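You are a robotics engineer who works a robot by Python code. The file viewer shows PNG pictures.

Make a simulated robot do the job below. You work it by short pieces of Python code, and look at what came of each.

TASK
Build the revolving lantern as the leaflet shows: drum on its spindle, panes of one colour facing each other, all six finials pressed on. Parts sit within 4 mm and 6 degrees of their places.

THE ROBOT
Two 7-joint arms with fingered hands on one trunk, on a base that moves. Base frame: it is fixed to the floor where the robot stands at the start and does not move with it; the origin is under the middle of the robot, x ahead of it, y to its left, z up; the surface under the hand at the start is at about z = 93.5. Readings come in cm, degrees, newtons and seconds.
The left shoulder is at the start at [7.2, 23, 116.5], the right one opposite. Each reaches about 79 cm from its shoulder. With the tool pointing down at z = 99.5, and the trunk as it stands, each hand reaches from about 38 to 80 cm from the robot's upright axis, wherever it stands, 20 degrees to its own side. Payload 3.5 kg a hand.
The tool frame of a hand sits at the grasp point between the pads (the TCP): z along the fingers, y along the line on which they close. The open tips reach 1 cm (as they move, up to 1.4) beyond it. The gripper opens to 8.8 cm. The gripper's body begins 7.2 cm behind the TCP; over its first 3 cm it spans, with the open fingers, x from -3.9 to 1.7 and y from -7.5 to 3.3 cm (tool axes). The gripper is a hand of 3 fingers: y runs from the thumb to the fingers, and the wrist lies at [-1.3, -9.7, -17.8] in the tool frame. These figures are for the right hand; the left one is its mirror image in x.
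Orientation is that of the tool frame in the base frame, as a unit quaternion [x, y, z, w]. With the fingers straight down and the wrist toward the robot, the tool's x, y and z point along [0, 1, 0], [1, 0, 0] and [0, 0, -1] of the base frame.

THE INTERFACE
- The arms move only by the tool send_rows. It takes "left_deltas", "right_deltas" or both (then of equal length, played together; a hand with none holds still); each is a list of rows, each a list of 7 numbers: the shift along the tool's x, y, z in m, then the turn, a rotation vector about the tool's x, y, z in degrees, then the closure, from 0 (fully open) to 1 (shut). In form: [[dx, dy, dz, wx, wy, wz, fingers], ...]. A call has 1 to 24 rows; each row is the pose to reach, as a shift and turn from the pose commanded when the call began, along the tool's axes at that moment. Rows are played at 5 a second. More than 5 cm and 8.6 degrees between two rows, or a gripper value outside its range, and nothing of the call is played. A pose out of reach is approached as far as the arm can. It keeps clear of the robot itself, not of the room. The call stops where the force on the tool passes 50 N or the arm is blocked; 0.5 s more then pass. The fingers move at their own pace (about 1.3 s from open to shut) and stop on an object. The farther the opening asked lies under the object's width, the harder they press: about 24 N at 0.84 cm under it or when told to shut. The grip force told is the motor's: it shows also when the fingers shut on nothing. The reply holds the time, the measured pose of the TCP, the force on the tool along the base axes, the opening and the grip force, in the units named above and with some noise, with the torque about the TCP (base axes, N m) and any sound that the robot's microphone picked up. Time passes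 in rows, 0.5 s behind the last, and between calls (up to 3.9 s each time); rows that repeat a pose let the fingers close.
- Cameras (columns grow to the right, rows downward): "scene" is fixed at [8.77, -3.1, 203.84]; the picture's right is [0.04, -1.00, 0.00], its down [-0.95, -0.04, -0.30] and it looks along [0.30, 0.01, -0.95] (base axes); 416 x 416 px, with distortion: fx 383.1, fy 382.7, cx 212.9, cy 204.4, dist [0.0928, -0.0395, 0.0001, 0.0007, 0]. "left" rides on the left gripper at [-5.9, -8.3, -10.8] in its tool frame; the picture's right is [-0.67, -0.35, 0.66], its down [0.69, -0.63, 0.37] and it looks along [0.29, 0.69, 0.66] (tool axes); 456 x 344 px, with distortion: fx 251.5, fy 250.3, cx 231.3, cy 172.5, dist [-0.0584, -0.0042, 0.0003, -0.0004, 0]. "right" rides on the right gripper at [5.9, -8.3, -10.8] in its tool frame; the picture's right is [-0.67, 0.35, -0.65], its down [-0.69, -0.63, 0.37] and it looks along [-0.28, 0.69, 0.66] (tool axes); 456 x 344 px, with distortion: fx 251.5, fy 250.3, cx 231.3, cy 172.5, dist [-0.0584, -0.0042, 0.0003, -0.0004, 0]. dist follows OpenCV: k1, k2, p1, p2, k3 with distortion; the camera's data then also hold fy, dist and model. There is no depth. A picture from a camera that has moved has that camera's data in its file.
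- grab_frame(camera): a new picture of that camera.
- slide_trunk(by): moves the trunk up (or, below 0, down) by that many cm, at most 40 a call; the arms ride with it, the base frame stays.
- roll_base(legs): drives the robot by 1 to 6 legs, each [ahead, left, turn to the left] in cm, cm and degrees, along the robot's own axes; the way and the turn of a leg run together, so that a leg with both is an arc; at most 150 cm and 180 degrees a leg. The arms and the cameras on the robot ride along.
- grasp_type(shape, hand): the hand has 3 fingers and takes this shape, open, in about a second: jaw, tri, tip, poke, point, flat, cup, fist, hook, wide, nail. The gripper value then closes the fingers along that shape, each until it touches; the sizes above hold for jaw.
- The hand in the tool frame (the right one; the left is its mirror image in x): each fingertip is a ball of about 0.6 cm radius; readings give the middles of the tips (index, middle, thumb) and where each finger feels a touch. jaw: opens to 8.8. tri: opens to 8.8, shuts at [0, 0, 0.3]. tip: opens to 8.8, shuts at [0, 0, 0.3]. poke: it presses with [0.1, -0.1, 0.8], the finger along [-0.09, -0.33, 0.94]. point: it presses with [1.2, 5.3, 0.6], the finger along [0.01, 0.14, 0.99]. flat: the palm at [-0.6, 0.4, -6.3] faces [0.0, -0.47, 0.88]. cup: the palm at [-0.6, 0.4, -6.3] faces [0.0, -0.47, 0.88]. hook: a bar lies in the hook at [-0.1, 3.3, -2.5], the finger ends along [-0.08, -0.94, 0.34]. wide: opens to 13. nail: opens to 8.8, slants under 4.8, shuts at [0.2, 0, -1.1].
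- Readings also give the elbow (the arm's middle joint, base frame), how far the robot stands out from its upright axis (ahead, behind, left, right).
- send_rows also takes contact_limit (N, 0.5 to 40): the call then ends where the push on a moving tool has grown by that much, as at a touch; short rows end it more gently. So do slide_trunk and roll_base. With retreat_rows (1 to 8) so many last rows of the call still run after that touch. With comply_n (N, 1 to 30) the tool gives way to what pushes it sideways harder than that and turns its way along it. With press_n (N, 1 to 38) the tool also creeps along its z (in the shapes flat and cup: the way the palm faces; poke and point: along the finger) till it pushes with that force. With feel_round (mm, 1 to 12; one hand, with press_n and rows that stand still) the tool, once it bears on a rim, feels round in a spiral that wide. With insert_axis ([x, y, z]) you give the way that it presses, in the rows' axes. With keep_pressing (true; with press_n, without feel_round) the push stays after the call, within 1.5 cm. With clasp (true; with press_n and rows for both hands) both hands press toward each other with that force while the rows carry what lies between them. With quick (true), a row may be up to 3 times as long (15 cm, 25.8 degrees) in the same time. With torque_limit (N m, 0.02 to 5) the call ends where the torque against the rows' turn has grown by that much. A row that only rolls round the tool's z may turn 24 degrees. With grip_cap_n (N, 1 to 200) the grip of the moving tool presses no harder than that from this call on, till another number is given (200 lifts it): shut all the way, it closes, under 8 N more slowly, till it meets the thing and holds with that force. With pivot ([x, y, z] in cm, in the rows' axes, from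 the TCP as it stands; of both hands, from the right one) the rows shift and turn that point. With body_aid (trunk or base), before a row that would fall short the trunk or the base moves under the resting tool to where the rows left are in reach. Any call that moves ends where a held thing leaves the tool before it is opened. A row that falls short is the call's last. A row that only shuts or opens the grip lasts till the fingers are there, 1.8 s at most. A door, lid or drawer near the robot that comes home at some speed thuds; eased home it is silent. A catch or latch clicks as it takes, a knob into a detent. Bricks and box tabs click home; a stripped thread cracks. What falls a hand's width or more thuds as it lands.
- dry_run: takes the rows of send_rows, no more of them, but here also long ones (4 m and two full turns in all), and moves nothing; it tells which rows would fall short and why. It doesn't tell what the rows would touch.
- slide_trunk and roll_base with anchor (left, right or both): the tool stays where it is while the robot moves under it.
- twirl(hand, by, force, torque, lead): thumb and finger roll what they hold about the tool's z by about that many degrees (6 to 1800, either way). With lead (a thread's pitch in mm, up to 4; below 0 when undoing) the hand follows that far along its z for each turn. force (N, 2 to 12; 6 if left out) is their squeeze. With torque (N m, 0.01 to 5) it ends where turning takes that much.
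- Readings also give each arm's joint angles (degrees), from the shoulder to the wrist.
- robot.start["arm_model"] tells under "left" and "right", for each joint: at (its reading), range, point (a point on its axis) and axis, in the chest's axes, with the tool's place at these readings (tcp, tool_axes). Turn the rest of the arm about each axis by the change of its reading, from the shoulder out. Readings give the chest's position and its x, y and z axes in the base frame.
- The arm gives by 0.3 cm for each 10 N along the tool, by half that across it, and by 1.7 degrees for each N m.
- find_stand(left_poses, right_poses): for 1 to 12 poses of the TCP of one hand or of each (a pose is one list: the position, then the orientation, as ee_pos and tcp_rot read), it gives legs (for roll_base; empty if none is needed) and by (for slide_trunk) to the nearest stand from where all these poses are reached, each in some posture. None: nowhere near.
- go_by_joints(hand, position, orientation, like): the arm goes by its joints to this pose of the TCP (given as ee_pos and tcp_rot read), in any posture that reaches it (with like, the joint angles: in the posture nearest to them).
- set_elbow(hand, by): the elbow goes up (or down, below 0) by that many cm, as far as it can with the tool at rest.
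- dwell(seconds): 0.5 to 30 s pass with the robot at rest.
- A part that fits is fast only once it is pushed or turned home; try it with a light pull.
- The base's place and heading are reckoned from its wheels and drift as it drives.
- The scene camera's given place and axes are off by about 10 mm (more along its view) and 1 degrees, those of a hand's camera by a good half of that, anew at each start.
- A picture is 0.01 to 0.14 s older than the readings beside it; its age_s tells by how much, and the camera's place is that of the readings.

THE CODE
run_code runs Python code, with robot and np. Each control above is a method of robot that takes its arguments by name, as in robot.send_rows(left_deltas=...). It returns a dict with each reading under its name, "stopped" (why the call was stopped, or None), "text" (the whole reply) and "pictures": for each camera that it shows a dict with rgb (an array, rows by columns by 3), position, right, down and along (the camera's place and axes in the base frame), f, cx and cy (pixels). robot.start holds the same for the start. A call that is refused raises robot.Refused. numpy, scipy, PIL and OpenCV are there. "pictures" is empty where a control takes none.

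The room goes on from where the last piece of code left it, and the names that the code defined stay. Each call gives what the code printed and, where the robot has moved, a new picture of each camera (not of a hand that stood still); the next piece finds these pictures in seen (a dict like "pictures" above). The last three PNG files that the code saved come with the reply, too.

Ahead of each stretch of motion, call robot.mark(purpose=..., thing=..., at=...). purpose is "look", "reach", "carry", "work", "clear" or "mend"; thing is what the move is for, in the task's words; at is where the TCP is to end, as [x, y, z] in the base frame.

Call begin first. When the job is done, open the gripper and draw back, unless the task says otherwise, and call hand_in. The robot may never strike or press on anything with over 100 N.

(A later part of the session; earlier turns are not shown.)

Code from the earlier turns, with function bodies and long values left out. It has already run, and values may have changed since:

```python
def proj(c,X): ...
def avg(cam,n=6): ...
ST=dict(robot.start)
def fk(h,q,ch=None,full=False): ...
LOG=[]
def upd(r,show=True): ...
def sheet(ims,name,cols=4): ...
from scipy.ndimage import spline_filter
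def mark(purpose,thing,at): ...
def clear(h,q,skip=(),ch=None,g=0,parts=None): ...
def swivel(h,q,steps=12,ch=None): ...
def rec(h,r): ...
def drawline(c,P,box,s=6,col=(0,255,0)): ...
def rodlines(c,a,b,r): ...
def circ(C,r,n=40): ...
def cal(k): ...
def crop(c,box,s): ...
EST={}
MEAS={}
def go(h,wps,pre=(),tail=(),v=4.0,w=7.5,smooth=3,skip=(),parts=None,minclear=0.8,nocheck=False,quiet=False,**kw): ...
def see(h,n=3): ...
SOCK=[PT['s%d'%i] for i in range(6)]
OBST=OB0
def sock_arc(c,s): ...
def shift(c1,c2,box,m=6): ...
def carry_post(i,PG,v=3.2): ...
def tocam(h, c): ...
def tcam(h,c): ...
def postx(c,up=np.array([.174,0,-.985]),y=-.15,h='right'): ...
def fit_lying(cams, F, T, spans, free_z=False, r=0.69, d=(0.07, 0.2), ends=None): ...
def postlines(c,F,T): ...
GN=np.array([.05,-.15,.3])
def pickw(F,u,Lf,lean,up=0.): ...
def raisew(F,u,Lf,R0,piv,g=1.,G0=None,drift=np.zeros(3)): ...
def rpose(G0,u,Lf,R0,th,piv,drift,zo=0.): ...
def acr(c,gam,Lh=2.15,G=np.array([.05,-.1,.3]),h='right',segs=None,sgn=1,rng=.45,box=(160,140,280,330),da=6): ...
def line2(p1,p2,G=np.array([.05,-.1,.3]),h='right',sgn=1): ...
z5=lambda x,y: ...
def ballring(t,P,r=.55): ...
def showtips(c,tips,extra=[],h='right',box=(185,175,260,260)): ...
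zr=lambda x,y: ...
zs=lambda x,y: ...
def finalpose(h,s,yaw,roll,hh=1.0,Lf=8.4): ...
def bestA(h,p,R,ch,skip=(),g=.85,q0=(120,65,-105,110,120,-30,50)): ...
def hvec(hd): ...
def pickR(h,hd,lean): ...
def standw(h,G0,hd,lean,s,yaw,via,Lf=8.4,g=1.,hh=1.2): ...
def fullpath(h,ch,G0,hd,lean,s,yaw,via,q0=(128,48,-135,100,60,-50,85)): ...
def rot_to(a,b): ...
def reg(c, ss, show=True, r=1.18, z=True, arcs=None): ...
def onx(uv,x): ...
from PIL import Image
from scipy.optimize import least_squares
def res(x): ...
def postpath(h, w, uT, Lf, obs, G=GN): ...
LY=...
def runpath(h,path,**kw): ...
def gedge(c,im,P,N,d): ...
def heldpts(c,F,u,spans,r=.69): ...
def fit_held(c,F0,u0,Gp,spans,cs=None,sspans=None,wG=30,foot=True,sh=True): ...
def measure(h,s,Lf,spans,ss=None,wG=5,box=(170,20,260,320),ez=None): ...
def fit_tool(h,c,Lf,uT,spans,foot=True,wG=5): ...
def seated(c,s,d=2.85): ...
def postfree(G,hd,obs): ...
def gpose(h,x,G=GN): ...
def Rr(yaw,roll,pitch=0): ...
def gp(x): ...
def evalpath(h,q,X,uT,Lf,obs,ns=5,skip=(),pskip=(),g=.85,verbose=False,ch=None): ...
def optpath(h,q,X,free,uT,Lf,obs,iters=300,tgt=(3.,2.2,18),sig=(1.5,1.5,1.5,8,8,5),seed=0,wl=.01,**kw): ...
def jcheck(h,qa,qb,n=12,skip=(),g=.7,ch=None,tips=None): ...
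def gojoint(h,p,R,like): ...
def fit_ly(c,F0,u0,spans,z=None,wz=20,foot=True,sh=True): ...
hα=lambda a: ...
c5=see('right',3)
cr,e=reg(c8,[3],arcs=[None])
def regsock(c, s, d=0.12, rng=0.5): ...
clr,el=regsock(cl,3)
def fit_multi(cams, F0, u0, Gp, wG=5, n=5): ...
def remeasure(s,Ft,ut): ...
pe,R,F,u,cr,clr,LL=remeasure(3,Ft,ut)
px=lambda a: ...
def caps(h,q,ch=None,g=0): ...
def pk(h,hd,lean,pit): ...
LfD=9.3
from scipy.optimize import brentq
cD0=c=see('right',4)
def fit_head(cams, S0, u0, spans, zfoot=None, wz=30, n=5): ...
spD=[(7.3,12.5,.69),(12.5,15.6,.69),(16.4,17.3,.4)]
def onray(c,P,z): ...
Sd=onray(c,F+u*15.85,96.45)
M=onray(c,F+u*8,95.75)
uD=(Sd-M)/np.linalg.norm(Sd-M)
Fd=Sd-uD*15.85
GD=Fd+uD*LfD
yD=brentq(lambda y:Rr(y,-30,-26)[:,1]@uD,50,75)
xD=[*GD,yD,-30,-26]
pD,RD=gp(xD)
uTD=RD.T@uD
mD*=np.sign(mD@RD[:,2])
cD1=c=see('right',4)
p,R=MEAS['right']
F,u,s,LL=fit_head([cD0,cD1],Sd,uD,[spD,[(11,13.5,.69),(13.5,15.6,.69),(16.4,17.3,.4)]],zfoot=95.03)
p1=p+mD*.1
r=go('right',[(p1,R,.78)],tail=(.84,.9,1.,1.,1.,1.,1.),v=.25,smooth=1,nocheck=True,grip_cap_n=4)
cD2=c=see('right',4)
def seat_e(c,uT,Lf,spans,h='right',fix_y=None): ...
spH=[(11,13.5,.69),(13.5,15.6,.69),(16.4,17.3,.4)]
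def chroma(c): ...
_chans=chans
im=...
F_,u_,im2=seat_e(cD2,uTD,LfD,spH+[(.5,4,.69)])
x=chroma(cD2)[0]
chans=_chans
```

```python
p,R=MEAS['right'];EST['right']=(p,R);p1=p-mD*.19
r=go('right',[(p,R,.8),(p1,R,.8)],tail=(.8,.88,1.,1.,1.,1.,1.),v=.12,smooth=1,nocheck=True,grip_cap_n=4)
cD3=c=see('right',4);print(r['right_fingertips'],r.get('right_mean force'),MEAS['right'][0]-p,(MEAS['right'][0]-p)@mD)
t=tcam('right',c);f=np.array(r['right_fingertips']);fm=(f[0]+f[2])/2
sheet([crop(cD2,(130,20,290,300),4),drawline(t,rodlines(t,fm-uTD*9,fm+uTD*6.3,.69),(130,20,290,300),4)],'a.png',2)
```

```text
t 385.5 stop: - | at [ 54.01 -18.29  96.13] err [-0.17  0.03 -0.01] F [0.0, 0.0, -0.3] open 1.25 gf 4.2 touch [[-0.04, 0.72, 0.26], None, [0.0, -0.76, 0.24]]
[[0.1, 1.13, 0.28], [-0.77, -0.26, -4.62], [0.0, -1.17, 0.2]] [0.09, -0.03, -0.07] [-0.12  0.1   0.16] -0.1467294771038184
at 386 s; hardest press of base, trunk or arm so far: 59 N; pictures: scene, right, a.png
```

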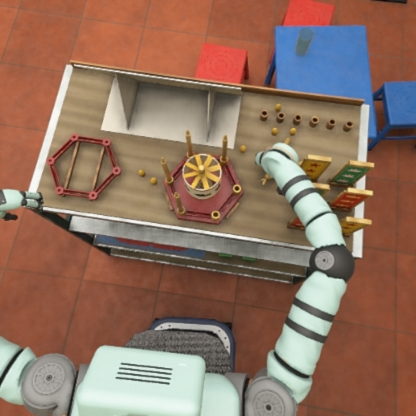

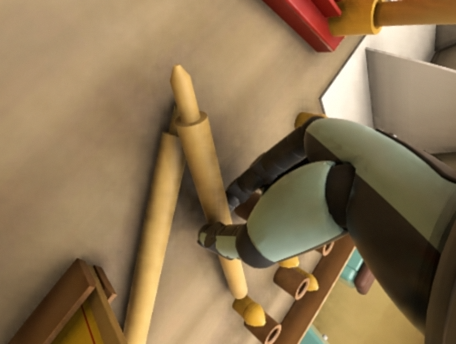

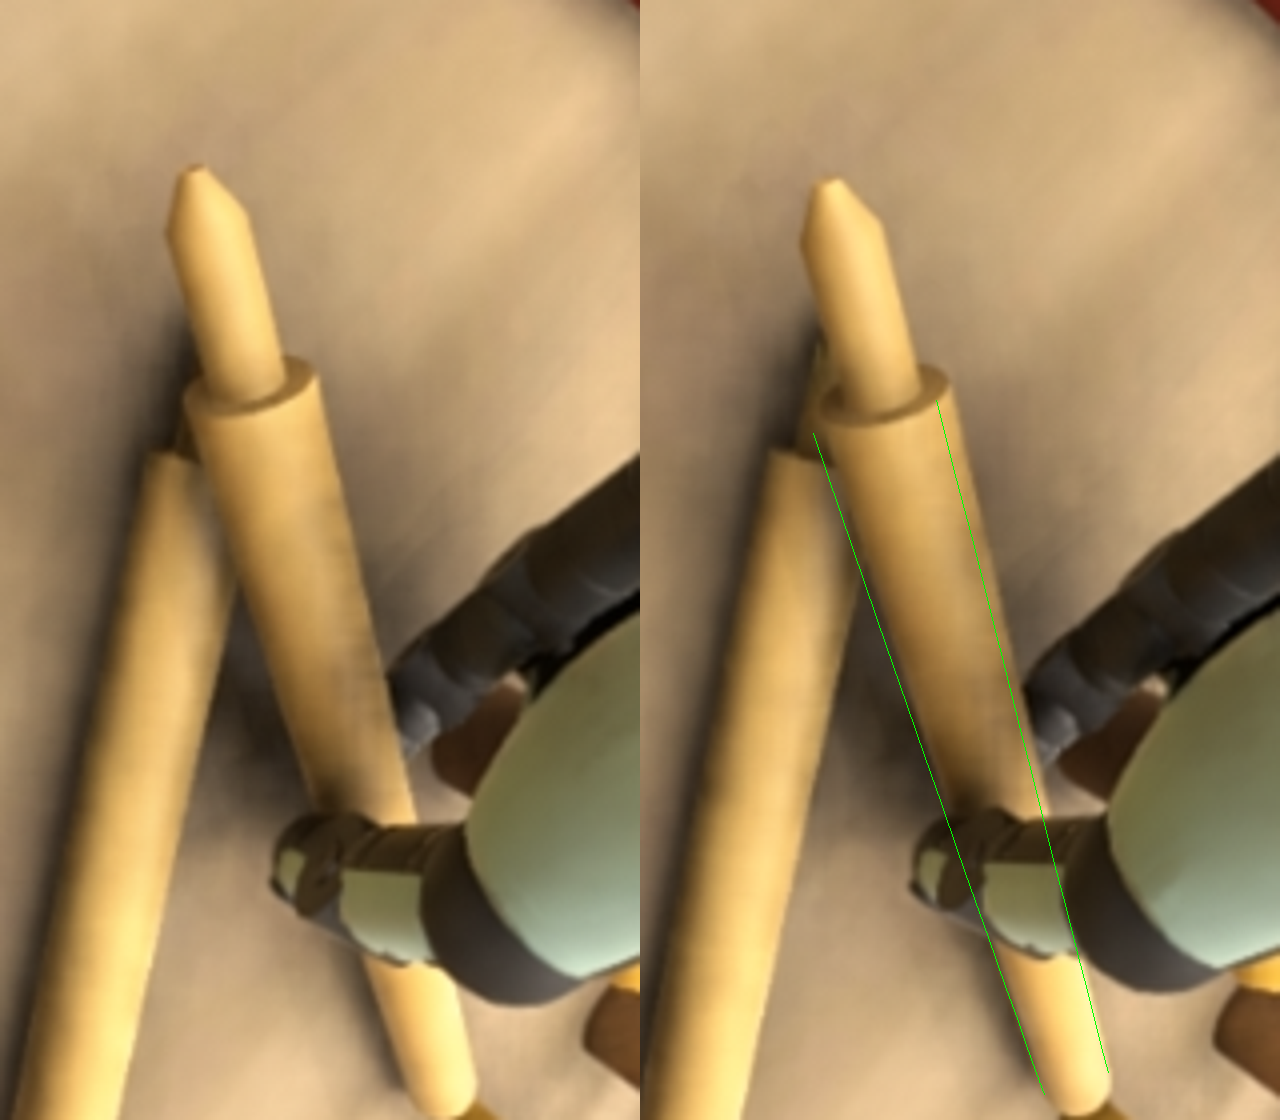

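```python
p,R=EST['right']
r=go('right',[(p,R,1.)],tail=(1.,)*10,smooth=1,nocheck=True,grip_cap_n=10)
c3=see('right',3);print(r['right_fingertips'])
mark('carry','post',SOCK[4]+[0,0,10.5])
G=p+R@GN
XD1=[[*G,yD,-30,-26],[*(G+[-.1,0,.7]),yD,-30,-26],[53.3,-17.8,100,yD,-29,-25],[50,-16,104,52,-17,-15],[42,-12.5,107.5,28,12,-3]]
if r['right_grip_force']>8.5:
    r=go('right',[gp(XD1[1])+(1.,.2),gp(XD1[2])+(1.,.55)],smooth=2,nocheck=True,contact_limit=3)
c4=see('right',3);print(r['right_fingertips'])
sheet([crop(c3,(130,20,290,320),4),crop(c4,(130,20,290,320),4)],'a.png',2)
```

```text
t 387.8 stop: - | at [ 54.01 -18.29  96.13] err [-0.11  0.02 -0.01] F [0.0, 0.0, -0.7] open 1.16 gf 9.5 touch [[0.02, 0.68, 0.19], None, [0.01, -0.68, 0.11]]
[[0.1, 1.04, 0.25], [-0.62, -0.18, -4.76], [-0.02, -1.08, 0.2]]
 t 390.6 stop: - | at [ 53.44 -17.39 100.23] err [0.13 0.13 0.03] F [0.4, -1.2, 0.7] open 0.0 gf 4.3 touch [[-0.02, 0.62, -1.27], [-0.27, 0.68, -2.76], [-0.04, -0.58, -1.64]]
[[0.07, 0.33, 0.29], [-0.7, -0.27, -4.69], [-0.07, -0.38, 0.11]]
at 391 s; hardest press of base, trunk or arm so far: 59 N; pictures: scene, right, a.png
```

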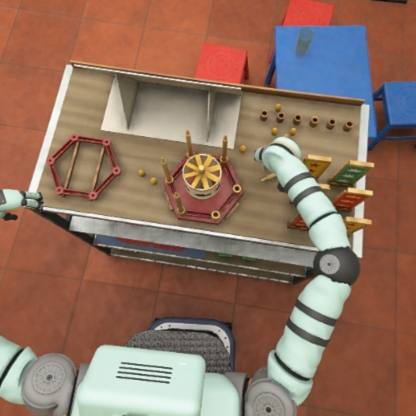

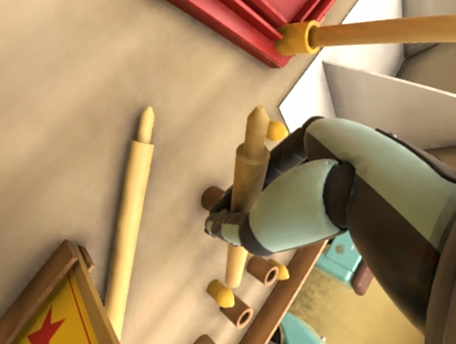

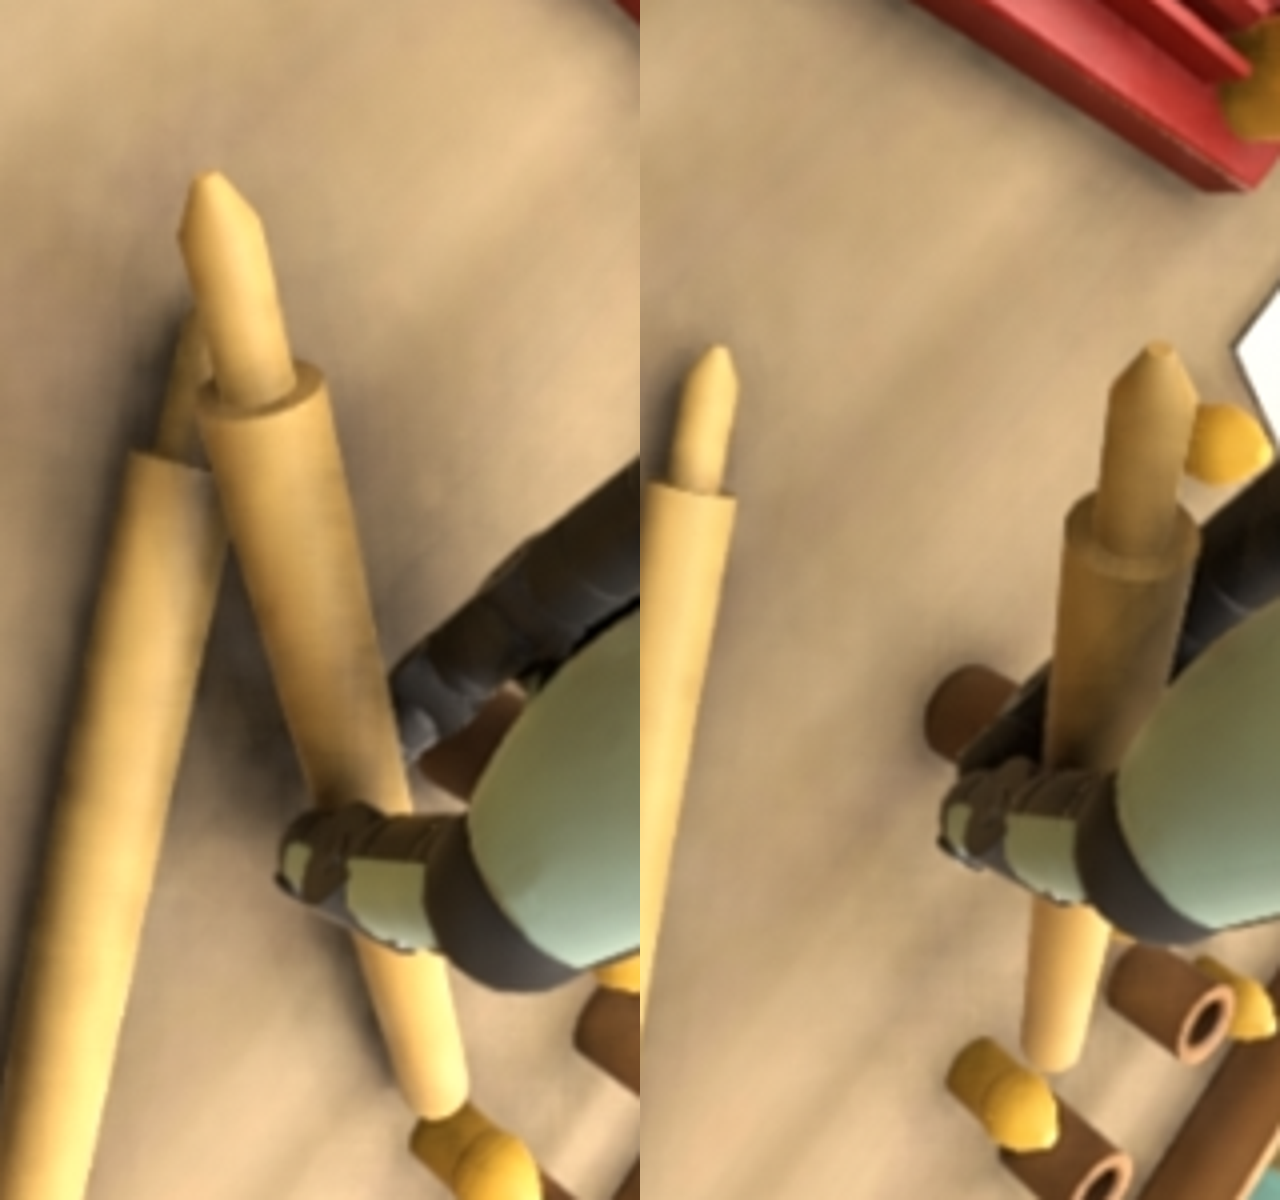

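```python
def fit_pts(c,uv,Q,h='right',u0=None,Lf0=9.,ss=(18.15,15.85,0.),wq=8):
    t=tcam(h,c);u0=uTD if u0 is None else u0
    def res(x):
        u=x[3:]/np.linalg.norm(x[3:]);F=x[:3];v=Q-F;v=v-u*(v@u)
        return np.r_[(proj(t,[F+u*s for s in ss])-uv).ravel(),wq*v,np.linalg.norm(x[3:])-1]
    s=least_squares(res,np.r_[Q-u0*Lf0,u0]);F=s.x[:3];u=s.x[3:]/np.linalg.norm(s.x[3:]);print('F',F,'u',u.round(3),'Lf',round((Q-F)@u,2),'res',s.fun.round(1));return F,u
uv=np.array([[519,348],[492,540],[410,1052]])/4+[130,20]-.375
Q=np.array([-.03,.02,-1.5]);Ft,ut=fit_pts(c4,uv,Q)
p,R=MEAS['right'];print(p+R@Ft,p+R@(Ft+ut*18.15),R@ut)
for P in r['right_touch']: v=np.array(P)-Ft;print(round(v@ut,2),(v-ut*(v@ut)).round(2),np.linalg.norm(v-ut*(v@ut)).round(2))
cs=cal('S');cs['rgb']=avg('scene',6)['rgb'];t=tcam('right',c4)
sheet([drawline(t,postlines(t,Ft,Ft+ut*18),(180,90,300,300),5),drawline(cs,postlines(cs,p+R@Ft,p+R@(Ft+ut*18)),(230,115,330,215),9)],'a.png',2)
print(r['text'])
```

```text
F [-7.52  0.98  7.14] u [ 0.64 -0.08 -0.77] Lf 11.48 res [ 0.1  0.1 -0.6 -0.2 -0.4 -0.1  1.6 -0.3  1.4  0. ]
[ 62.57 -21.57  97.44] [ 47.71 -13.54 104.07] [-0.82  0.44  0.36]
11.26 [0.35 0.54 0.23] 0.69
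12.24 [-0.52  0.68 -0.5 ] 1.0
11.62 [ 0.1  -0.63  0.14] 0.65
time: 390.6
left_ee_pos: [28.15, 40.11, 122.02]
left_tcp_rot: [0.971, 0.241, 0.001, 0.001]
left_force: [-0.2, 0.4, 0.2]
left_ft_torque: [0.02, -0.01, 0.02]
left_opening: 3.87
left_grip_force: 0.0
left_shape: jaw
left_fingertips: [[-0.56, 2.55, 0.29], [0.86, 2.5, 0.42], [0.02, -2.7, 0.19]]
left_joint angles: [77.6, 89.0, -22.1, 93.8, 162.9, -118.8, 18.5]
left_elbow: [4.83, 58.34, 120.52]
right_ee_pos: [53.31, -17.35, 100.31]
right_tcp_rot: [0.139, 0.936, -0.255, 0.196]
right_force: [0.4, -1.2, 0.7]
right_ft_torque: [0.02, 0.03, -0.01]
right_opening: 0.0
right_grip_force: 4.3
right_shape: tip
right_fingertips: [[0.07, 0.33, 0.29], [-0.7, -0.27, -4.69], [-0.07, -0.38, 0.11]]
right_touch: [[-0.02, 0.62, -1.27], [-0.27, 0.68, -2.76], [-0.04, -0.58, -1.64]]
right_joint angles: [113.1, 52.0, -110.3, 64.2, 126.8, -59.2, -34.9]
right_elbow: [18.86, -26.59, 124.48]
right joints allow a turn about the tool's z of: [30.0, -30.0]
trunk travel left (down, up): [-21.2, 24.2]
robot x, y, heading: [-15.33, 8.14, -0.4]
stands out: [70.7, 25.9, 57.1, 42.3]
chest position: [-13.02, 8.29, 113.34]
chest axes: [[0.987, -0.0036, -0.1604], [0.0035, 1.0, -0.0007], [0.1604, 0.0002, 0.9871]]
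hardest press of base, trunk or arm so far: 59 N
stops so far: 1
at 391 s; hardest press of base, trunk or arm so far: 59 N; pictures: a.png
```

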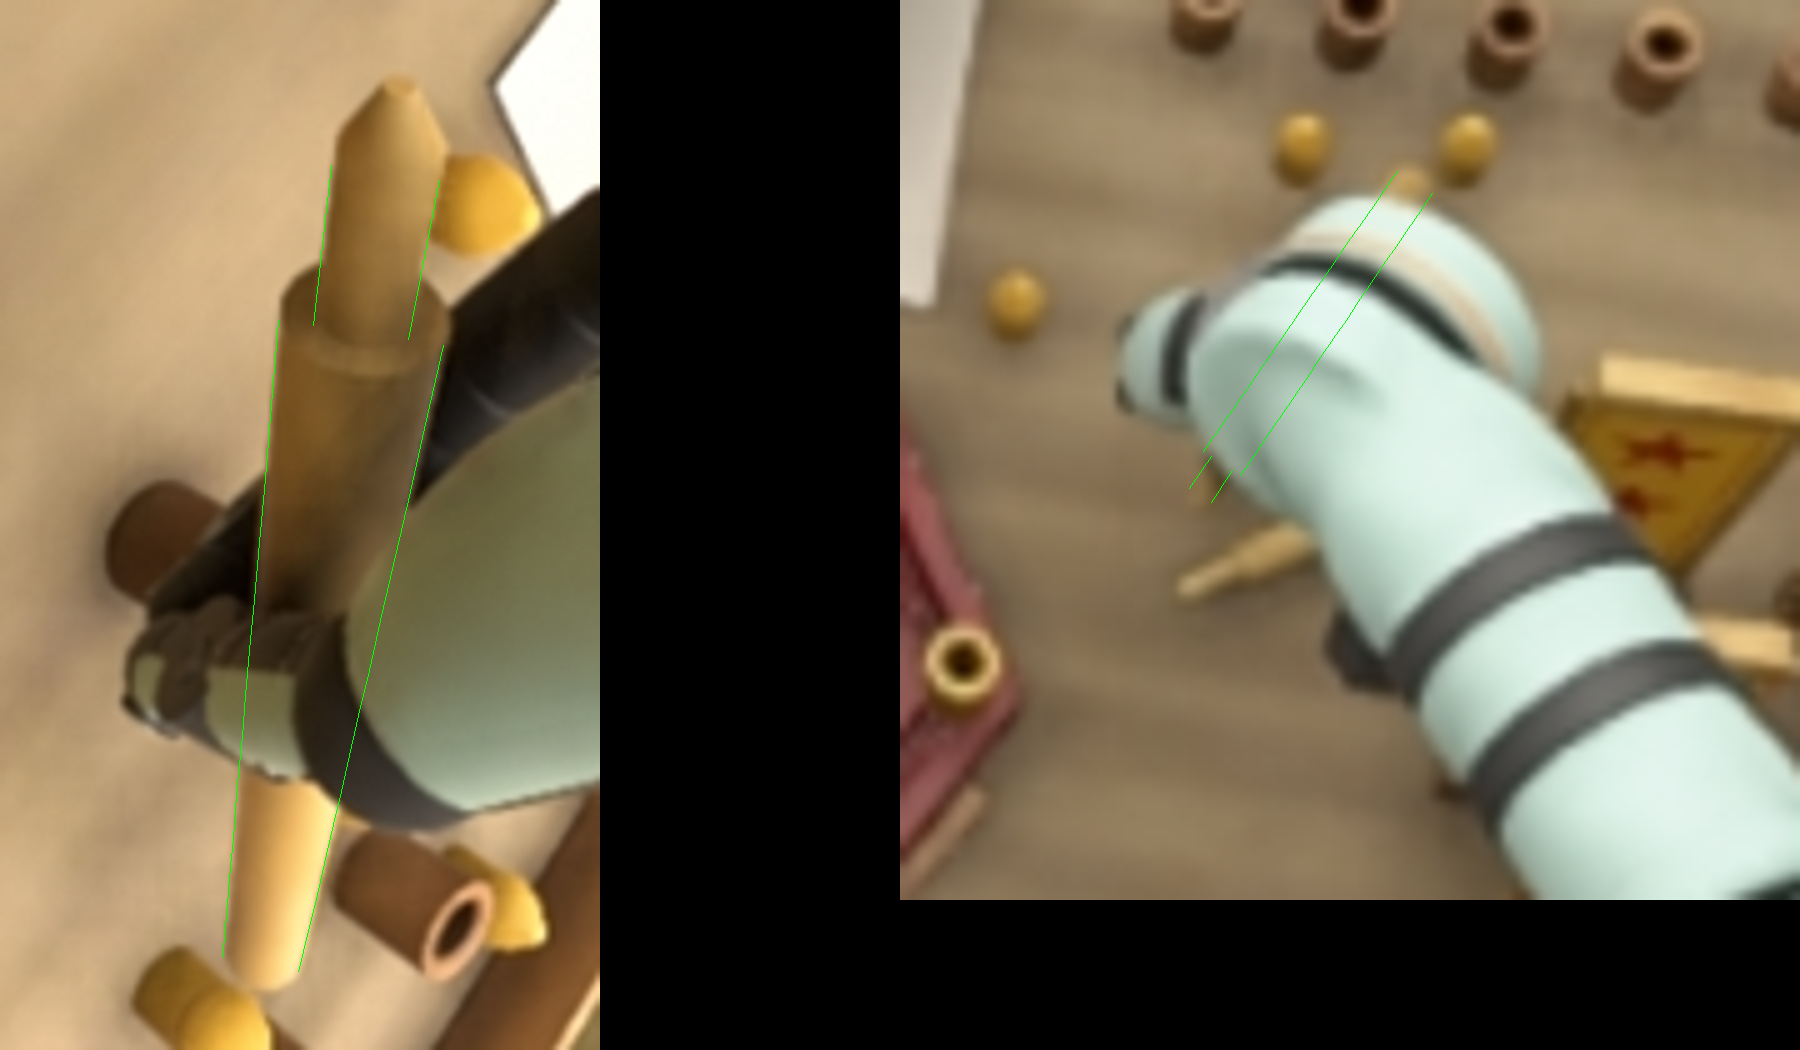

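```python
for l in LOG:
    if l.get('right_shape')=='tip' and l['right_opening']<.45: print(l['time'],l['right_opening'],l['right_grip_force'],l['right_fingertips'],l.get('right_touch'))
print([ (l['time'],l['right_opening'],l['right_grip_force'],l.get('right_touch')) for l in LOG if l.get('right_shape')=='jaw' and l.get('right_touch') and l['time']>100][:30])
```

```text
157.7 0.0 1.2 [[0.07, 0.73, 0.33], [-0.69, -0.3, -4.13], [-0.05, -0.73, 0.29]] None
186.7 0.0 2.9 [[0.13, 0.22, 0.32], [-0.75, -0.34, -4.05], [-0.01, -0.66, 0.37]] None
218.7 0.0 4.4 [[0.14, 0.5, 0.39], [-0.8, -0.23, -3.96], [0.04, -0.64, 0.25]] None
266.9 0.0 4.5 [[0.05, 0.5, 0.43], [-0.68, -0.34, -4.01], [-0.05, -0.61, 0.34]] None
390.6 0.0 4.3 [[0.07, 0.33, 0.29], [-0.7, -0.27, -4.69], [-0.07, -0.38, 0.11]] [[-0.02, 0.62, -1.27], [-0.27, 0.68, -2.76], [-0.04, -0.58, -1.64]]
[(165.4, 3.27, 0.0, [[0.76, 2.16, 1.01], None, None]), (167.6, 1.48, 10.4, [[0.58, 0.98, 0.39], [-0.73, 0.77, 0.68], [0.14, -0.52, 0.21]]), (169.4, 1.43, 10.5, [[0.54, 0.85, 0.29], None, [0.26, -0.36, 0.22]]), (194.4, 0.57, 7.1, [[0.42, 0.72, 0.21], None, [0.13, -0.74, 0.33]]), (201.9, 0.57, 5.9, [[0.22, 0.65, 0.2], [-0.7, 0.7, 0.42], [-0.2, -0.5, 0.32]]), (206.6, 0.62, 3.9, [None, [-0.85, 0.71, 0.4], [-0.24, -0.55, 0.2]]), (234.3, 0.63, 3.1, [[0.18, 0.52, 0.38], [-0.84, 0.73, 0.48], [0.01, -0.54, 0.21]]), (235.4, 0.59, 2.7, [None, [-0.78, 0.75, 0.42], [-0.34, -0.45, 0.17]]), (239.7, 0.82, 3.1, [[0.29, 0.74, 0.37], None, [0.03, -0.68, 0.33]]), (240.9, 0.84, 2.9, [[0.43, 0.67, 0.29], [-0.51, 0.57, 0.31], [0.05, -0.6, 0.08]])]
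at 391 s; hardest press of base, trunk or arm so far: 59 N; pictures: none, as the robot has not moved
```

```python
def byfoot(x,Ft): R=Rr(*x[3:]);return [*(np.array(x[:3])-R@(Ft-GN)),*x[3:]]
def showp(X,Ft,ut):
    for x in X: p,R=gp(x);print('   foot',(p+R@Ft).round(1),'tip',(p+R@(Ft+ut*18.1)).round(1),'tilt %.0f'%np.degrees(np.arcsin((R@ut)[2])))
s=least_squares(lambda a:(Rr(-7,a[0],a[1])@ut)[:2],[40,0]);print(s.x)
F0=p+R@Ft
XF=[byfoot(x,Ft) for x in([*F0,yD,-29,-25],[57,-20.5,97.6,58,-22,-18],[50.5,-18.5,97.3,45,-8,-9],[44.5,-16,96.2,30,14,-1],[39.5,-13.5,95.9,15,s.x[0]-3,s.x[1]])]
showp(XF,Ft,ut)
obs={**OBST,'C':LY['C']}
def postclear(X,Ft,ut,obs,ns=4):
    X=np.array(X);out=[]
    for a,b in zip(X[:-1],X[1:]):
        for t in np.linspace(0,1,ns+1)[1:]:
            p,R=gp(a+(b-a)*t);P=p+(Ft+ut*np.linspace(0,18.1,25)[:,None])@R.T
            d=min((round(np.linalg.norm(P[:,None]-O[None],axis=2).min(),1),n) for n,O in obs.items());out.append((float(d[0]),d[1],round(float(P[0,2]),1)))
    return out
print(postclear(XF,Ft,ut,obs))
q=np.array(ST['right_joint angles']);o,L,qe=evalpath('right',q,XF,None,9,obs,ns=2,skip=('table',),g=.95,verbose=True);print(L)
```

```text
[39.62 -4.6 ]
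   foot [ 62.6 -21.6  97.4] tip [ 47.8 -13.4 104. ] tilt 21
   foot [ 57.  -20.5  97.6] tip [ 44.2 -11.  106.2] tilt 28
   foot [ 50.5 -18.5  97.3] tip [ 41.4  -8.7 109.5] tilt 43
   foot [ 44.5 -16.   96.2] tip [ 39.6  -9.8 112.5] tilt 64
   foot [ 39.5 -13.5  95.9] tip [ 39.3 -12.6 114. ] tilt 87
[(2.9, 'hs', 97.5), (2.8, 'hs', 97.5), (2.9, 'hs', 97.6), (3.1, 'hs', 97.6), (3.4, 'hs', 97.5), (3.2, 'C', 97.4), (2.4, 'C', 97.4), (2.2, 'C', 97.3), (2.3, 'C', 96.9), (2.9, 'C', 96.6), (3.7, 'C', 96.4), (4.5, 'C', 96.2), (5.6, 'C', 96.0), (6.3, 'base', 95.9), (6.3, 'base', 95.8), (6.3, 'base', 95.9)]
[ 51.2 -16.5 100.6  62.1 -25.5 -21.5] (np.float64(4.3), 'wrist', 'G1') post 9.0 mg 35 e 0.00 dq 2.4 [ 115.   54. -112.   70.  127.  -58.  -26.]
[ 48.9 -15.4 101.3  58.  -22.  -18. ] (np.float64(4.1), 'wrist', 'G1') post 9.0 mg 33 e 0.00 dq 2.3 [ 118.   57. -114.   76.  127.  -56.  -17.]
[ 46.6 -14.  102.2  51.5 -15.  -13.5] (np.float64(4.3), 'wrist', 'G1') post 9.0 mg 32 e 0.00 dq 2.0 [ 121.   60. -115.   81.  131.  -55.   -7.]
[ 44.4 -12.7 103.1  45.   -8.   -9. ] (np.float64(4.6), 'wrist', 'G1') post 9.0 mg 31 e 0.00 dq 1.9 [ 123.   64. -116.   87.  133.  -52.    2.]
[ 42.6 -12.1 103.9  37.5   3.   -5. ] (np.float64(3.7), 'wrist', 'G1') post 9.0 mg 26 e 0.00 dq 0.9 [ 123.   68. -115.   90.  138.  -50.    8.]
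[ 40.8 -11.6 104.7  30.   14.   -1. ] (np.float64(2.1), 'wrist', 'R1') post 9.0 mg 22 e 0.00 dq 0.9 [ 123.   74. -115.   95.  142.  -44.   13.]
[ 39.7 -11.6 105.3  22.5  25.3  -2.8] (np.float64(0.7), 'wrist', 'R1') post 9.0 mg 15 e 0.00 dq 1.2 [ 122.   77. -115.   96.  149.  -44.   17.]
[ 38.7 -11.7 106.   15.   36.6  -4.6] (np.float64(-0.9), 'wrist', 'R1') post 9.0 mg 10 e 0.00 dq 0.9 [ 120.   82. -114.   99.  154.  -40.   21.]
42.15837797831375
at 391 s; hardest press of base, trunk or arm so far: 59 N; pictures: none, as the robot has not moved
```

```python
rv,pv=s.x
XF=[byfoot(x,Ft) for x in([*F0,yD,-29,-25],[57,-20.5,97.6,58,-22,-18],[50.5,-18.3,97.4,45,-8,-9],[43,-14.5,96.5,29,12,-2])]
XG=[XF[-1]]+[byfoot(x,Ft) for x in([36.5,-8.8,96.0,4,rv-3,pv],[35.5,-6,98.5,0,rv,pv],[35.6,-4,99.7,-2,rv,pv],[35.95,-1.2,99.7,-4,rv,pv],[35.95,-1.2,96.,-4,rv,pv])]
o,L,qm=evalpath('right',q,XF,None,9,obs,ns=2,skip=('table',),g=.95);print(o.min(0),qm.round())
for a in swivel('right',qm,9)[7:]:
    o,L,qe=evalpath('right',a,XG,None,LfD,obs,ns=3,skip=('table','s4'),g=.95)
    print(a.round(),fk('right',a,full=True)[2][3].round(),clear('right',a,g=.85)[0],o.min(0)[[0,2]].round(1),o.max(0)[3:].round(1),qe.round())
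print(postclear(XG,Ft,ut,obs,3))
```

```text
[ 3.5   9.   28.04  0.    1.57] [ 128.   73. -119.  100.  135.  -41.   21.]
[ 137.   69. -132.  100.  146.  -35.   11.] [ 11. -32. 133.] 3.5 [0.6 2. ] [0.  9.3] [ 143.   65. -134.  120.   69.  -16.  128.]
[ 133.   71. -126.  100.  140.  -38.   16.] [ 11. -33. 131.] 3.5 [0.6 2. ] [0.  9.3] [ 143.   65. -134.  120.   69.  -16.  128.]
[ 128.   73. -119.  100.  135.  -41.   21.] [ 11. -34. 130.] 3.5 [0.6 2. ] [0.  9.3] [ 143.   65. -134.  120.   69.  -16.  128.]
[ 123.   74. -111.  100.  131.  -45.   26.] [ 11. -35. 129.] 3.5 [ 0.6 10.5] [0.  4.9] [ 141.   67. -132.  120.   71.  -18.  126.]
[ 117.   75. -103.  101.  127.  -49.   30.] [ 11. -36. 127.] 3.5 [ 0.6 23.6] [0.  3.4] [ 129.   72. -117.  120.   79.  -29.  119.]
[111.  76. -95. 101. 124. -53.  33.] [ 12. -36. 125.] 3.5 [ 0.6 23.4] [0.  3.2] [ 120.   74. -104.  121.   82.  -36.  116.]
[105.  76. -86. 101. 122. -57.  36.] [ 12. -37. 124.] 3.5 [ 0.6 23.3] [0. 3.] [111.  75. -93. 121.  84. -42. 115.]
[ 98.  75. -78. 101. 120. -62.  38.] [ 12. -37. 122.] 3.5 [ 0.6 23.3] [0.  2.9] [103.  75. -83. 121.  85. -48. 114.]
[ 92.  74. -69. 100. 118. -67.  41.] [ 13. -37. 120.] 3.5 [ 0.6 23.4] [0.  2.8] [ 96.  74. -74. 121.  86. -53. 114.]
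[ 86.  73. -61. 100. 116. -72.  43.] [ 13. -37. 118.] 3.5 [ 0.6 23.6] [0.  2.7] [ 89.  72. -65. 120.  87. -59. 113.]
[ 81.  70. -52. 100. 115. -77.  45.] [ 13. -37. 116.] 3.5 [ 0.6 23.8] [0.  2.6] [ 82.  70. -57. 120.  88. -65. 113.]
[ 76.  67. -44. 100. 113. -83.  48.] [ 14. -37. 114.] 3.5 [ 0.6 24. ] [0.  2.5] [ 76.  67. -49. 120.  89. -71. 113.]
[(5.2, 'base', 96.1), (4.9, 'base', 96.0), (4.2, 'base', 96.0), (3.8, 'base', 96.8), (3.5, 'base', 97.7), (3.6, 'base', 98.5), (3.0, 's4', 98.9), (2.4, 's4', 99.3), (1.9, 's4', 99.7), (1.1, 's4', 99.7), (0.9, 's4', 99.7), (1.5, 's4', 99.7), (1.2, 's4', 98.5), (1.2, 's4', 97.2), (1.2, 's4', 96.0)]
at 391 s; hardest press of base, trunk or arm so far: 59 N; pictures: none, as the robot has not moved
```

```python
XF[-1]=byfoot([42.3,-13.3,96.6,22,10,-2],Ft);XG[0]=XF[-1];XG[1]=byfoot([36.5,-8.2,96.0,1,rv-3,pv],Ft)
o,L,qm=evalpath('right',q,XF,None,9,obs,ns=3,skip=('table',),g=.95);print(o.min(0),qm.round(),postclear(XF,Ft,ut,obs,3))
a=min(swivel('right',qm,6),key=lambda a:abs(a[2]+98));o2,L,qe=evalpath('right',a,XG,None,LfD,obs,ns=3,skip=('table','s4'),g=.95);print(o2[:,0])
assert o[:,0].min()>2 and o2[:,0].min()>1.2
r=go('right',[gp(x)+(1.,) for x in XF[1:]],v=.75,w=2.3,smooth=3,nocheck=True)
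c5=see('right',3);print(r['right_fingertips'],r['right_joint angles'],r['right_elbow'])
sheet([crop(c4,(180,80,300,320),4),crop(c5,(180,80,300,320),4)],'a.png',2)
```

```text
[ 3.3   9.   19.93  0.    1.96] [ 135.   68. -127.  104.  124.  -35.   39.] [(2.9, 'hs', 97.5), (2.9, 'hs', 97.5), (3.1, 'hs', 97.6), (3.6, 'hs', 97.5), (2.7, 'C', 97.4), (2.3, 'C', 97.4), (2.7, 'C', 97.1), (4.1, 'C', 96.8), (4.3, 's5', 96.6)]
[3.9 4.3 4.1 4.9 4.7 4.8 4.5 4.2 4.  3.4 3.  2.6 1.6 0.8 0.6]
Traceback (most recent call last):
  File "code255", line 4, in <module>
    assert o[:,0].min()>2 and o2[:,0].min()>1.2
           ^^^^^^^^^^^^^^^^^^^^^^^^^^^^^^^^^^^^
AssertionError
at 391 s; hardest press of base, trunk or arm so far: 59 N; pictures: none, as the robot has not moved
```

```python
print(clear('right',qe,('table','s4'),g=.95))
r=go('right',[gp(x)+(1.,) for x in XF[1:]],v=.75,w=2.3,smooth=3,nocheck=True)
c5=see('right',3);print(r['right_fingertips'],r['right_joint angles'],r['right_elbow'])
sheet([crop(c4,(180,80,300,320),4),crop(c5,(180,80,300,320),4)],'a.png',2)
```

```text
(np.float64(0.6), 'fing', 'drum')
 t 398.2 stop: - | at [ 39.35  -7.75 105.02] err [0.   0.09 0.05] F [0.3, -0.6, -0.8] open 0.0 gf 7.1 touch [[0.08, 0.58, -1.71], [-0.28, 0.44, -2.85], [-0.03, -0.62, -1.53]]
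[[0.18, 0.38, 0.39], [-0.77, -0.21, -4.92], [0.14, -0.43, 0.24]] [134.9, 68.7, -125.6, 105.0, 122.1, -36.5, 40.7] [10.9, -31.99, 132.85]
at 398 s; hardest press of base, trunk or arm so far: 59 N; pictures: scene, right, a.png
```

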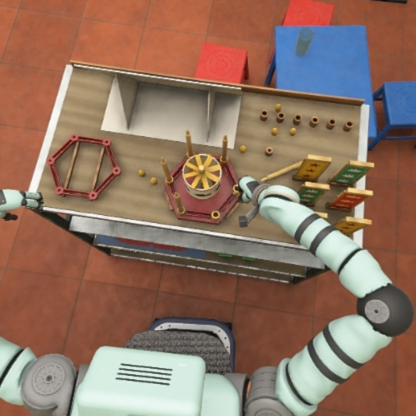

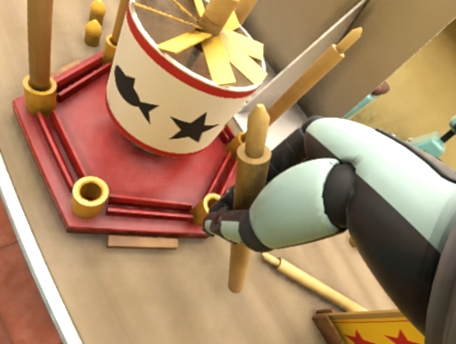

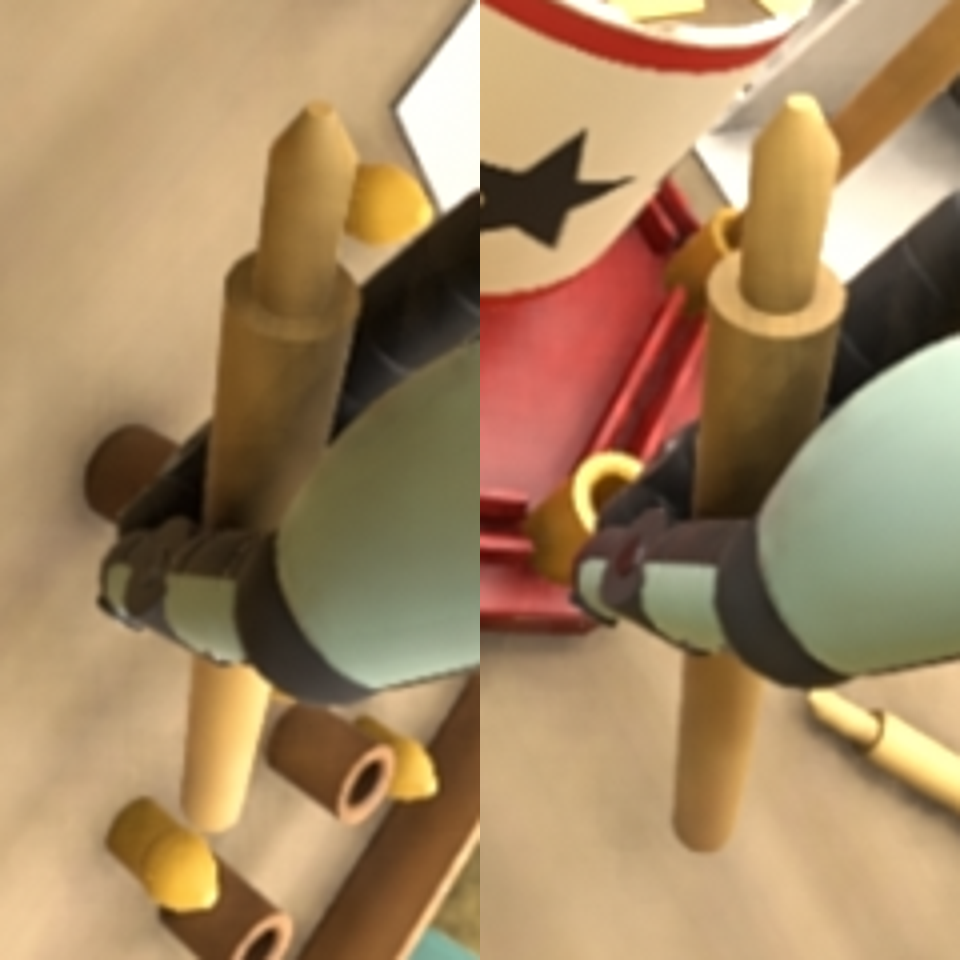

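```python
uv=np.array([[320,102],[297,298],[221,835]])/4+[180,80]-.375
Ft,ut=fit_pts(c5,uv,np.array([.03,-.02,-1.6]),u0=ut,Lf0=11.5)
p,R=MEAS['right'];print(p+R@Ft)
s=least_squares(lambda a:(Rr(-7,a[0],a[1])@ut)[:2],[40,0]);rv,pv=s.x;print(s.x)
r=upd(robot.set_elbow(hand='right',by=-7));MEAS['right']=rec('right',r);q=np.array(r['right_joint angles']);print(q,r['right_elbow'],MEAS['right'][0],r['right_touch'],r['right_grip_force'])
XG=[XF[-1],byfoot([36.5,-8.2,96.1,0,rv-2,pv],Ft)]
o,L,qe=evalpath('right',q,XG,None,9,obs,ns=4,skip=('table',),g=.95);print(o.min(0),qe.round(),postclear(XG,Ft,ut,obs,4))
assert o[:,0].min()>2
r=go('right',[gp(XG[1])+(1.,)],v=.7,w=2.2,smooth=3,nocheck=True)
c6=see('right',3)
sheet([crop(c5,(180,80,300,320),4),crop(c6,(180,80,300,320),4)],'a.png',2)
```

```text
F [-7.87  0.61  6.95] u [ 0.66 -0.05 -0.75] Lf 11.66 res [ 0.1  0.2 -0.8 -0.3 -0.5 -0.1  2.2 -0.4  1.9  0. ]
[ 42.15 -13.7   96.81]
[40.95 -2.85]
[111.6  74.1 -93.6 105.3 112.  -55.   52.2] [11.96, -35.6, 125.92] [ 39.23  -7.82 105.12] [[0.1, 0.67, -1.7], [-0.29, 0.26, -2.89], [0.03, -0.54, -1.64]] 7.1
[ 3.8   9.   26.01  0.    1.33] [109.  84. -95. 118.  98. -35.  86.] [(4.8, 's5', 96.4), (4.8, 'base', 96.1), (4.4, 'base', 96.0), (3.7, 'base', 96.1)]
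 t 404.0 stop: - | at [ 36.21  -6.3  106.71] err [-0.19  0.15  0.24] F [-0.7, -0.2, -0.4] open 0.0 gf 6.8 touch [[0.21, 0.55, -1.93], [-0.28, 0.27, -2.88], [0.04, -0.56, -1.84]]
at 404 s; hardest press of base, trunk or arm so far: 59 N; pictures: scene, right, a.png
```

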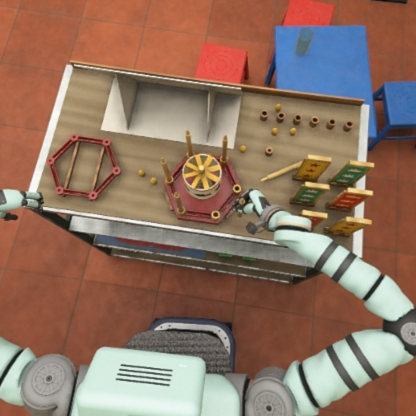

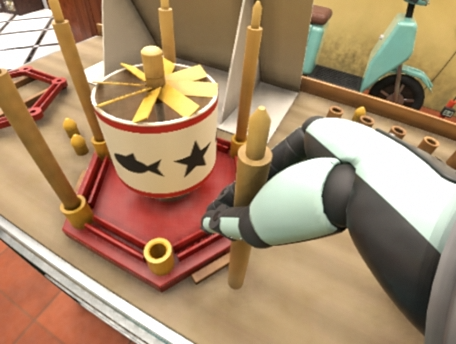

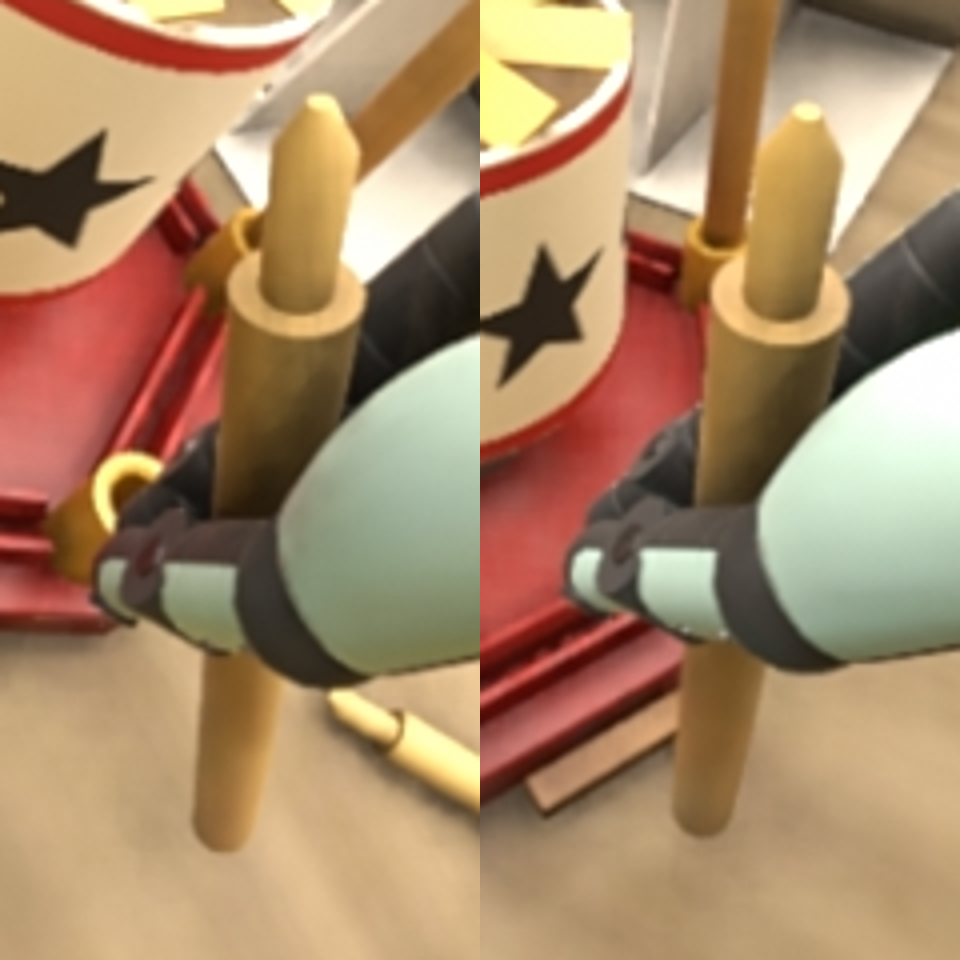

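```python
uv=np.array([[327,110],[301,303],[221,818]])/4+[180,80]-.375
Ft,ut=fit_pts(c6,uv,np.array([.1,-.02,-1.85]),u0=ut,Lf0=11.8,wq=5)
p,R=MEAS['right'];print(p+R@Ft,R@ut)
s=least_squares(lambda a:(Rr(-10,a[0],a[1])@ut)[:2],[40,0]);rv,pv=s.x;print(s.x)
q=np.array(ST['right_joint angles'])
XH=[XG[1]]+[byfoot(x,Ft) for x in([35.9,-6.5,99.,-4,rv,pv],[35.7,-4,100.,-7,rv,pv],[35.8,-1.0,100.,-10,rv,pv],[35.8,-1.0,96.6,-10,rv,pv])]
o,L,qe=evalpath('right',q,XH,None,9,obs,ns=2,skip=('table','s4'),g=.95,verbose=True)
assert o[:6,0].min()>2
r=go('right',[gp(x)+(1.,) for x in XH[1:4]],v=.65,w=2.,smooth=3,nocheck=True)
c7=see('right',4);cl=see('left',6);cs=cal('S');cs['rgb']=avg('scene',6)['rgb']
sheet([crop(c7,(180,80,300,320),4),crop(cl,(210,0,310,100),7),crop(cs,(195,180,245,230),12)],'a.png',3)
```

```text
F [-7.75  0.94  6.94] u [ 0.65 -0.08 -0.76] Lf 11.82 res [ 0.2  0.1 -0.5 -0.2 -0.1 -0.   1.1 -0.1  1.   0. ]
[36.64 -8.   96.41] [-0.03  0.03  1.  ]
[40.32 -4.53]
[ 36.   -5.5 107.7  -2.   39.6  -3.7] (np.float64(5.1), 'fing', 'drum') post 9.0 mg 25 e 0.02 dq 1.9 [110.  84. -94. 119.  98. -38.  92.]
[ 35.7  -4.8 109.2  -4.   40.3  -4.5] (np.float64(5.2), 'fing', 'drum') post 9.0 mg 25 e 0.00 dq 2.4 [112.  84. -93. 119.  98. -41.  97.]
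[ 35.7  -3.6 109.7  -5.5  40.3  -4.5] (np.float64(4.7), 'fing2', 'drum') post 9.0 mg 24 e 0.00 dq 3.6 [114.  82. -94. 120.  95. -43. 104.]
[ 35.6  -2.3 110.2  -7.   40.3  -4.5] (np.float64(4.3), 'fing2', 'drum') post 9.0 mg 23 e 0.00 dq 3.4 [115.  80. -94. 121.  93. -45. 111.]
[ 35.7  -0.8 110.2  -8.5  40.3  -4.5] (np.float64(3.4), 'fing2', 'drum') post 9.0 mg 23 e 0.00 dq 3.3 [116.  77. -94. 121.  89. -47. 118.]
[ 35.8   0.7 110.2 -10.   40.3  -4.5] (np.float64(2.8), 'fing2', 'drum') post 9.0 mg 23 e 0.00 dq 3.0 [117.  75. -94. 121.  87. -49. 124.]
[ 35.8   0.7 108.5 -10.   40.3  -4.5] (np.float64(1.6), 'fing', 'drum') post 9.0 mg 22 e 0.00 dq 1.8 [115.  74. -94. 122.  82. -48. 127.]
[ 35.8   0.7 106.8 -10.   40.3  -4.5] (np.float64(0.8), 'fing', 'drum') post 9.0 mg 21 e 0.00 dq 1.8 [113.  74. -95. 123.  78. -47. 129.]
 t 407.5 stop: - | at [ 35.79   0.47 110.34] err [-0.13  0.06 -0.01] F [1.0, -0.2, -1.0] open 0.0 gf 8.3 touch [[0.02, 0.61, -1.91], [-0.35, 0.25, -2.87], [0.09, -0.55, -1.83]]
at 408 s; hardest press of base, trunk or arm so far: 59 N; pictures: scene, right
```

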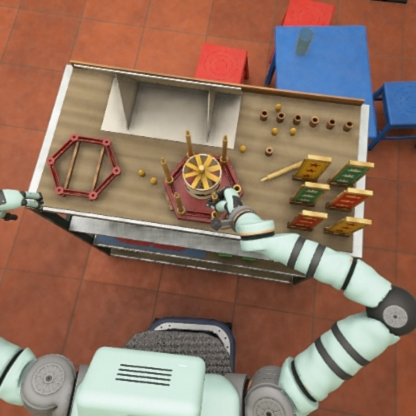

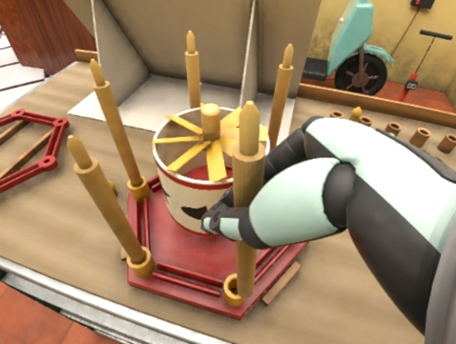

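```python
def meas3(s,F0,u0,Q,spR,spL,spS=None,wG=2,ss=None):
    global cr,clr,LL,e,el
    c=see('right',4);cl=see('left',6);p,R=MEAS['right'];ss=ss or [s]
    cr,e=reg(c,ss,arcs=[sock_arc(c,k) for k in ss]);clr,el=regsock(cl,s);pe=p-e
    F,u,LL=fit_multi([(cr,spR,.07,True,1),(clr,spL,.12,False,2)],pe+R@F0,R@u0,pe+R@Q,wG=wG,n=4)
    print('pred',pe+R@F0-SOCK[s],np.degrees((R@u0)[:2]),'fit',F-SOCK[s],np.degrees(u[:2]),'el',el);return pe,R,F,u
sheet([crop(c7,(180,80,300,320),4),crop(cl,(210,0,310,100),6)],'a.png',2)
print(proj(cl,[SOCK[4]]))
```

```text
[[273.09  65.41]]
at 408 s; hardest press of base, trunk or arm so far: 59 N; pictures: a.png
```

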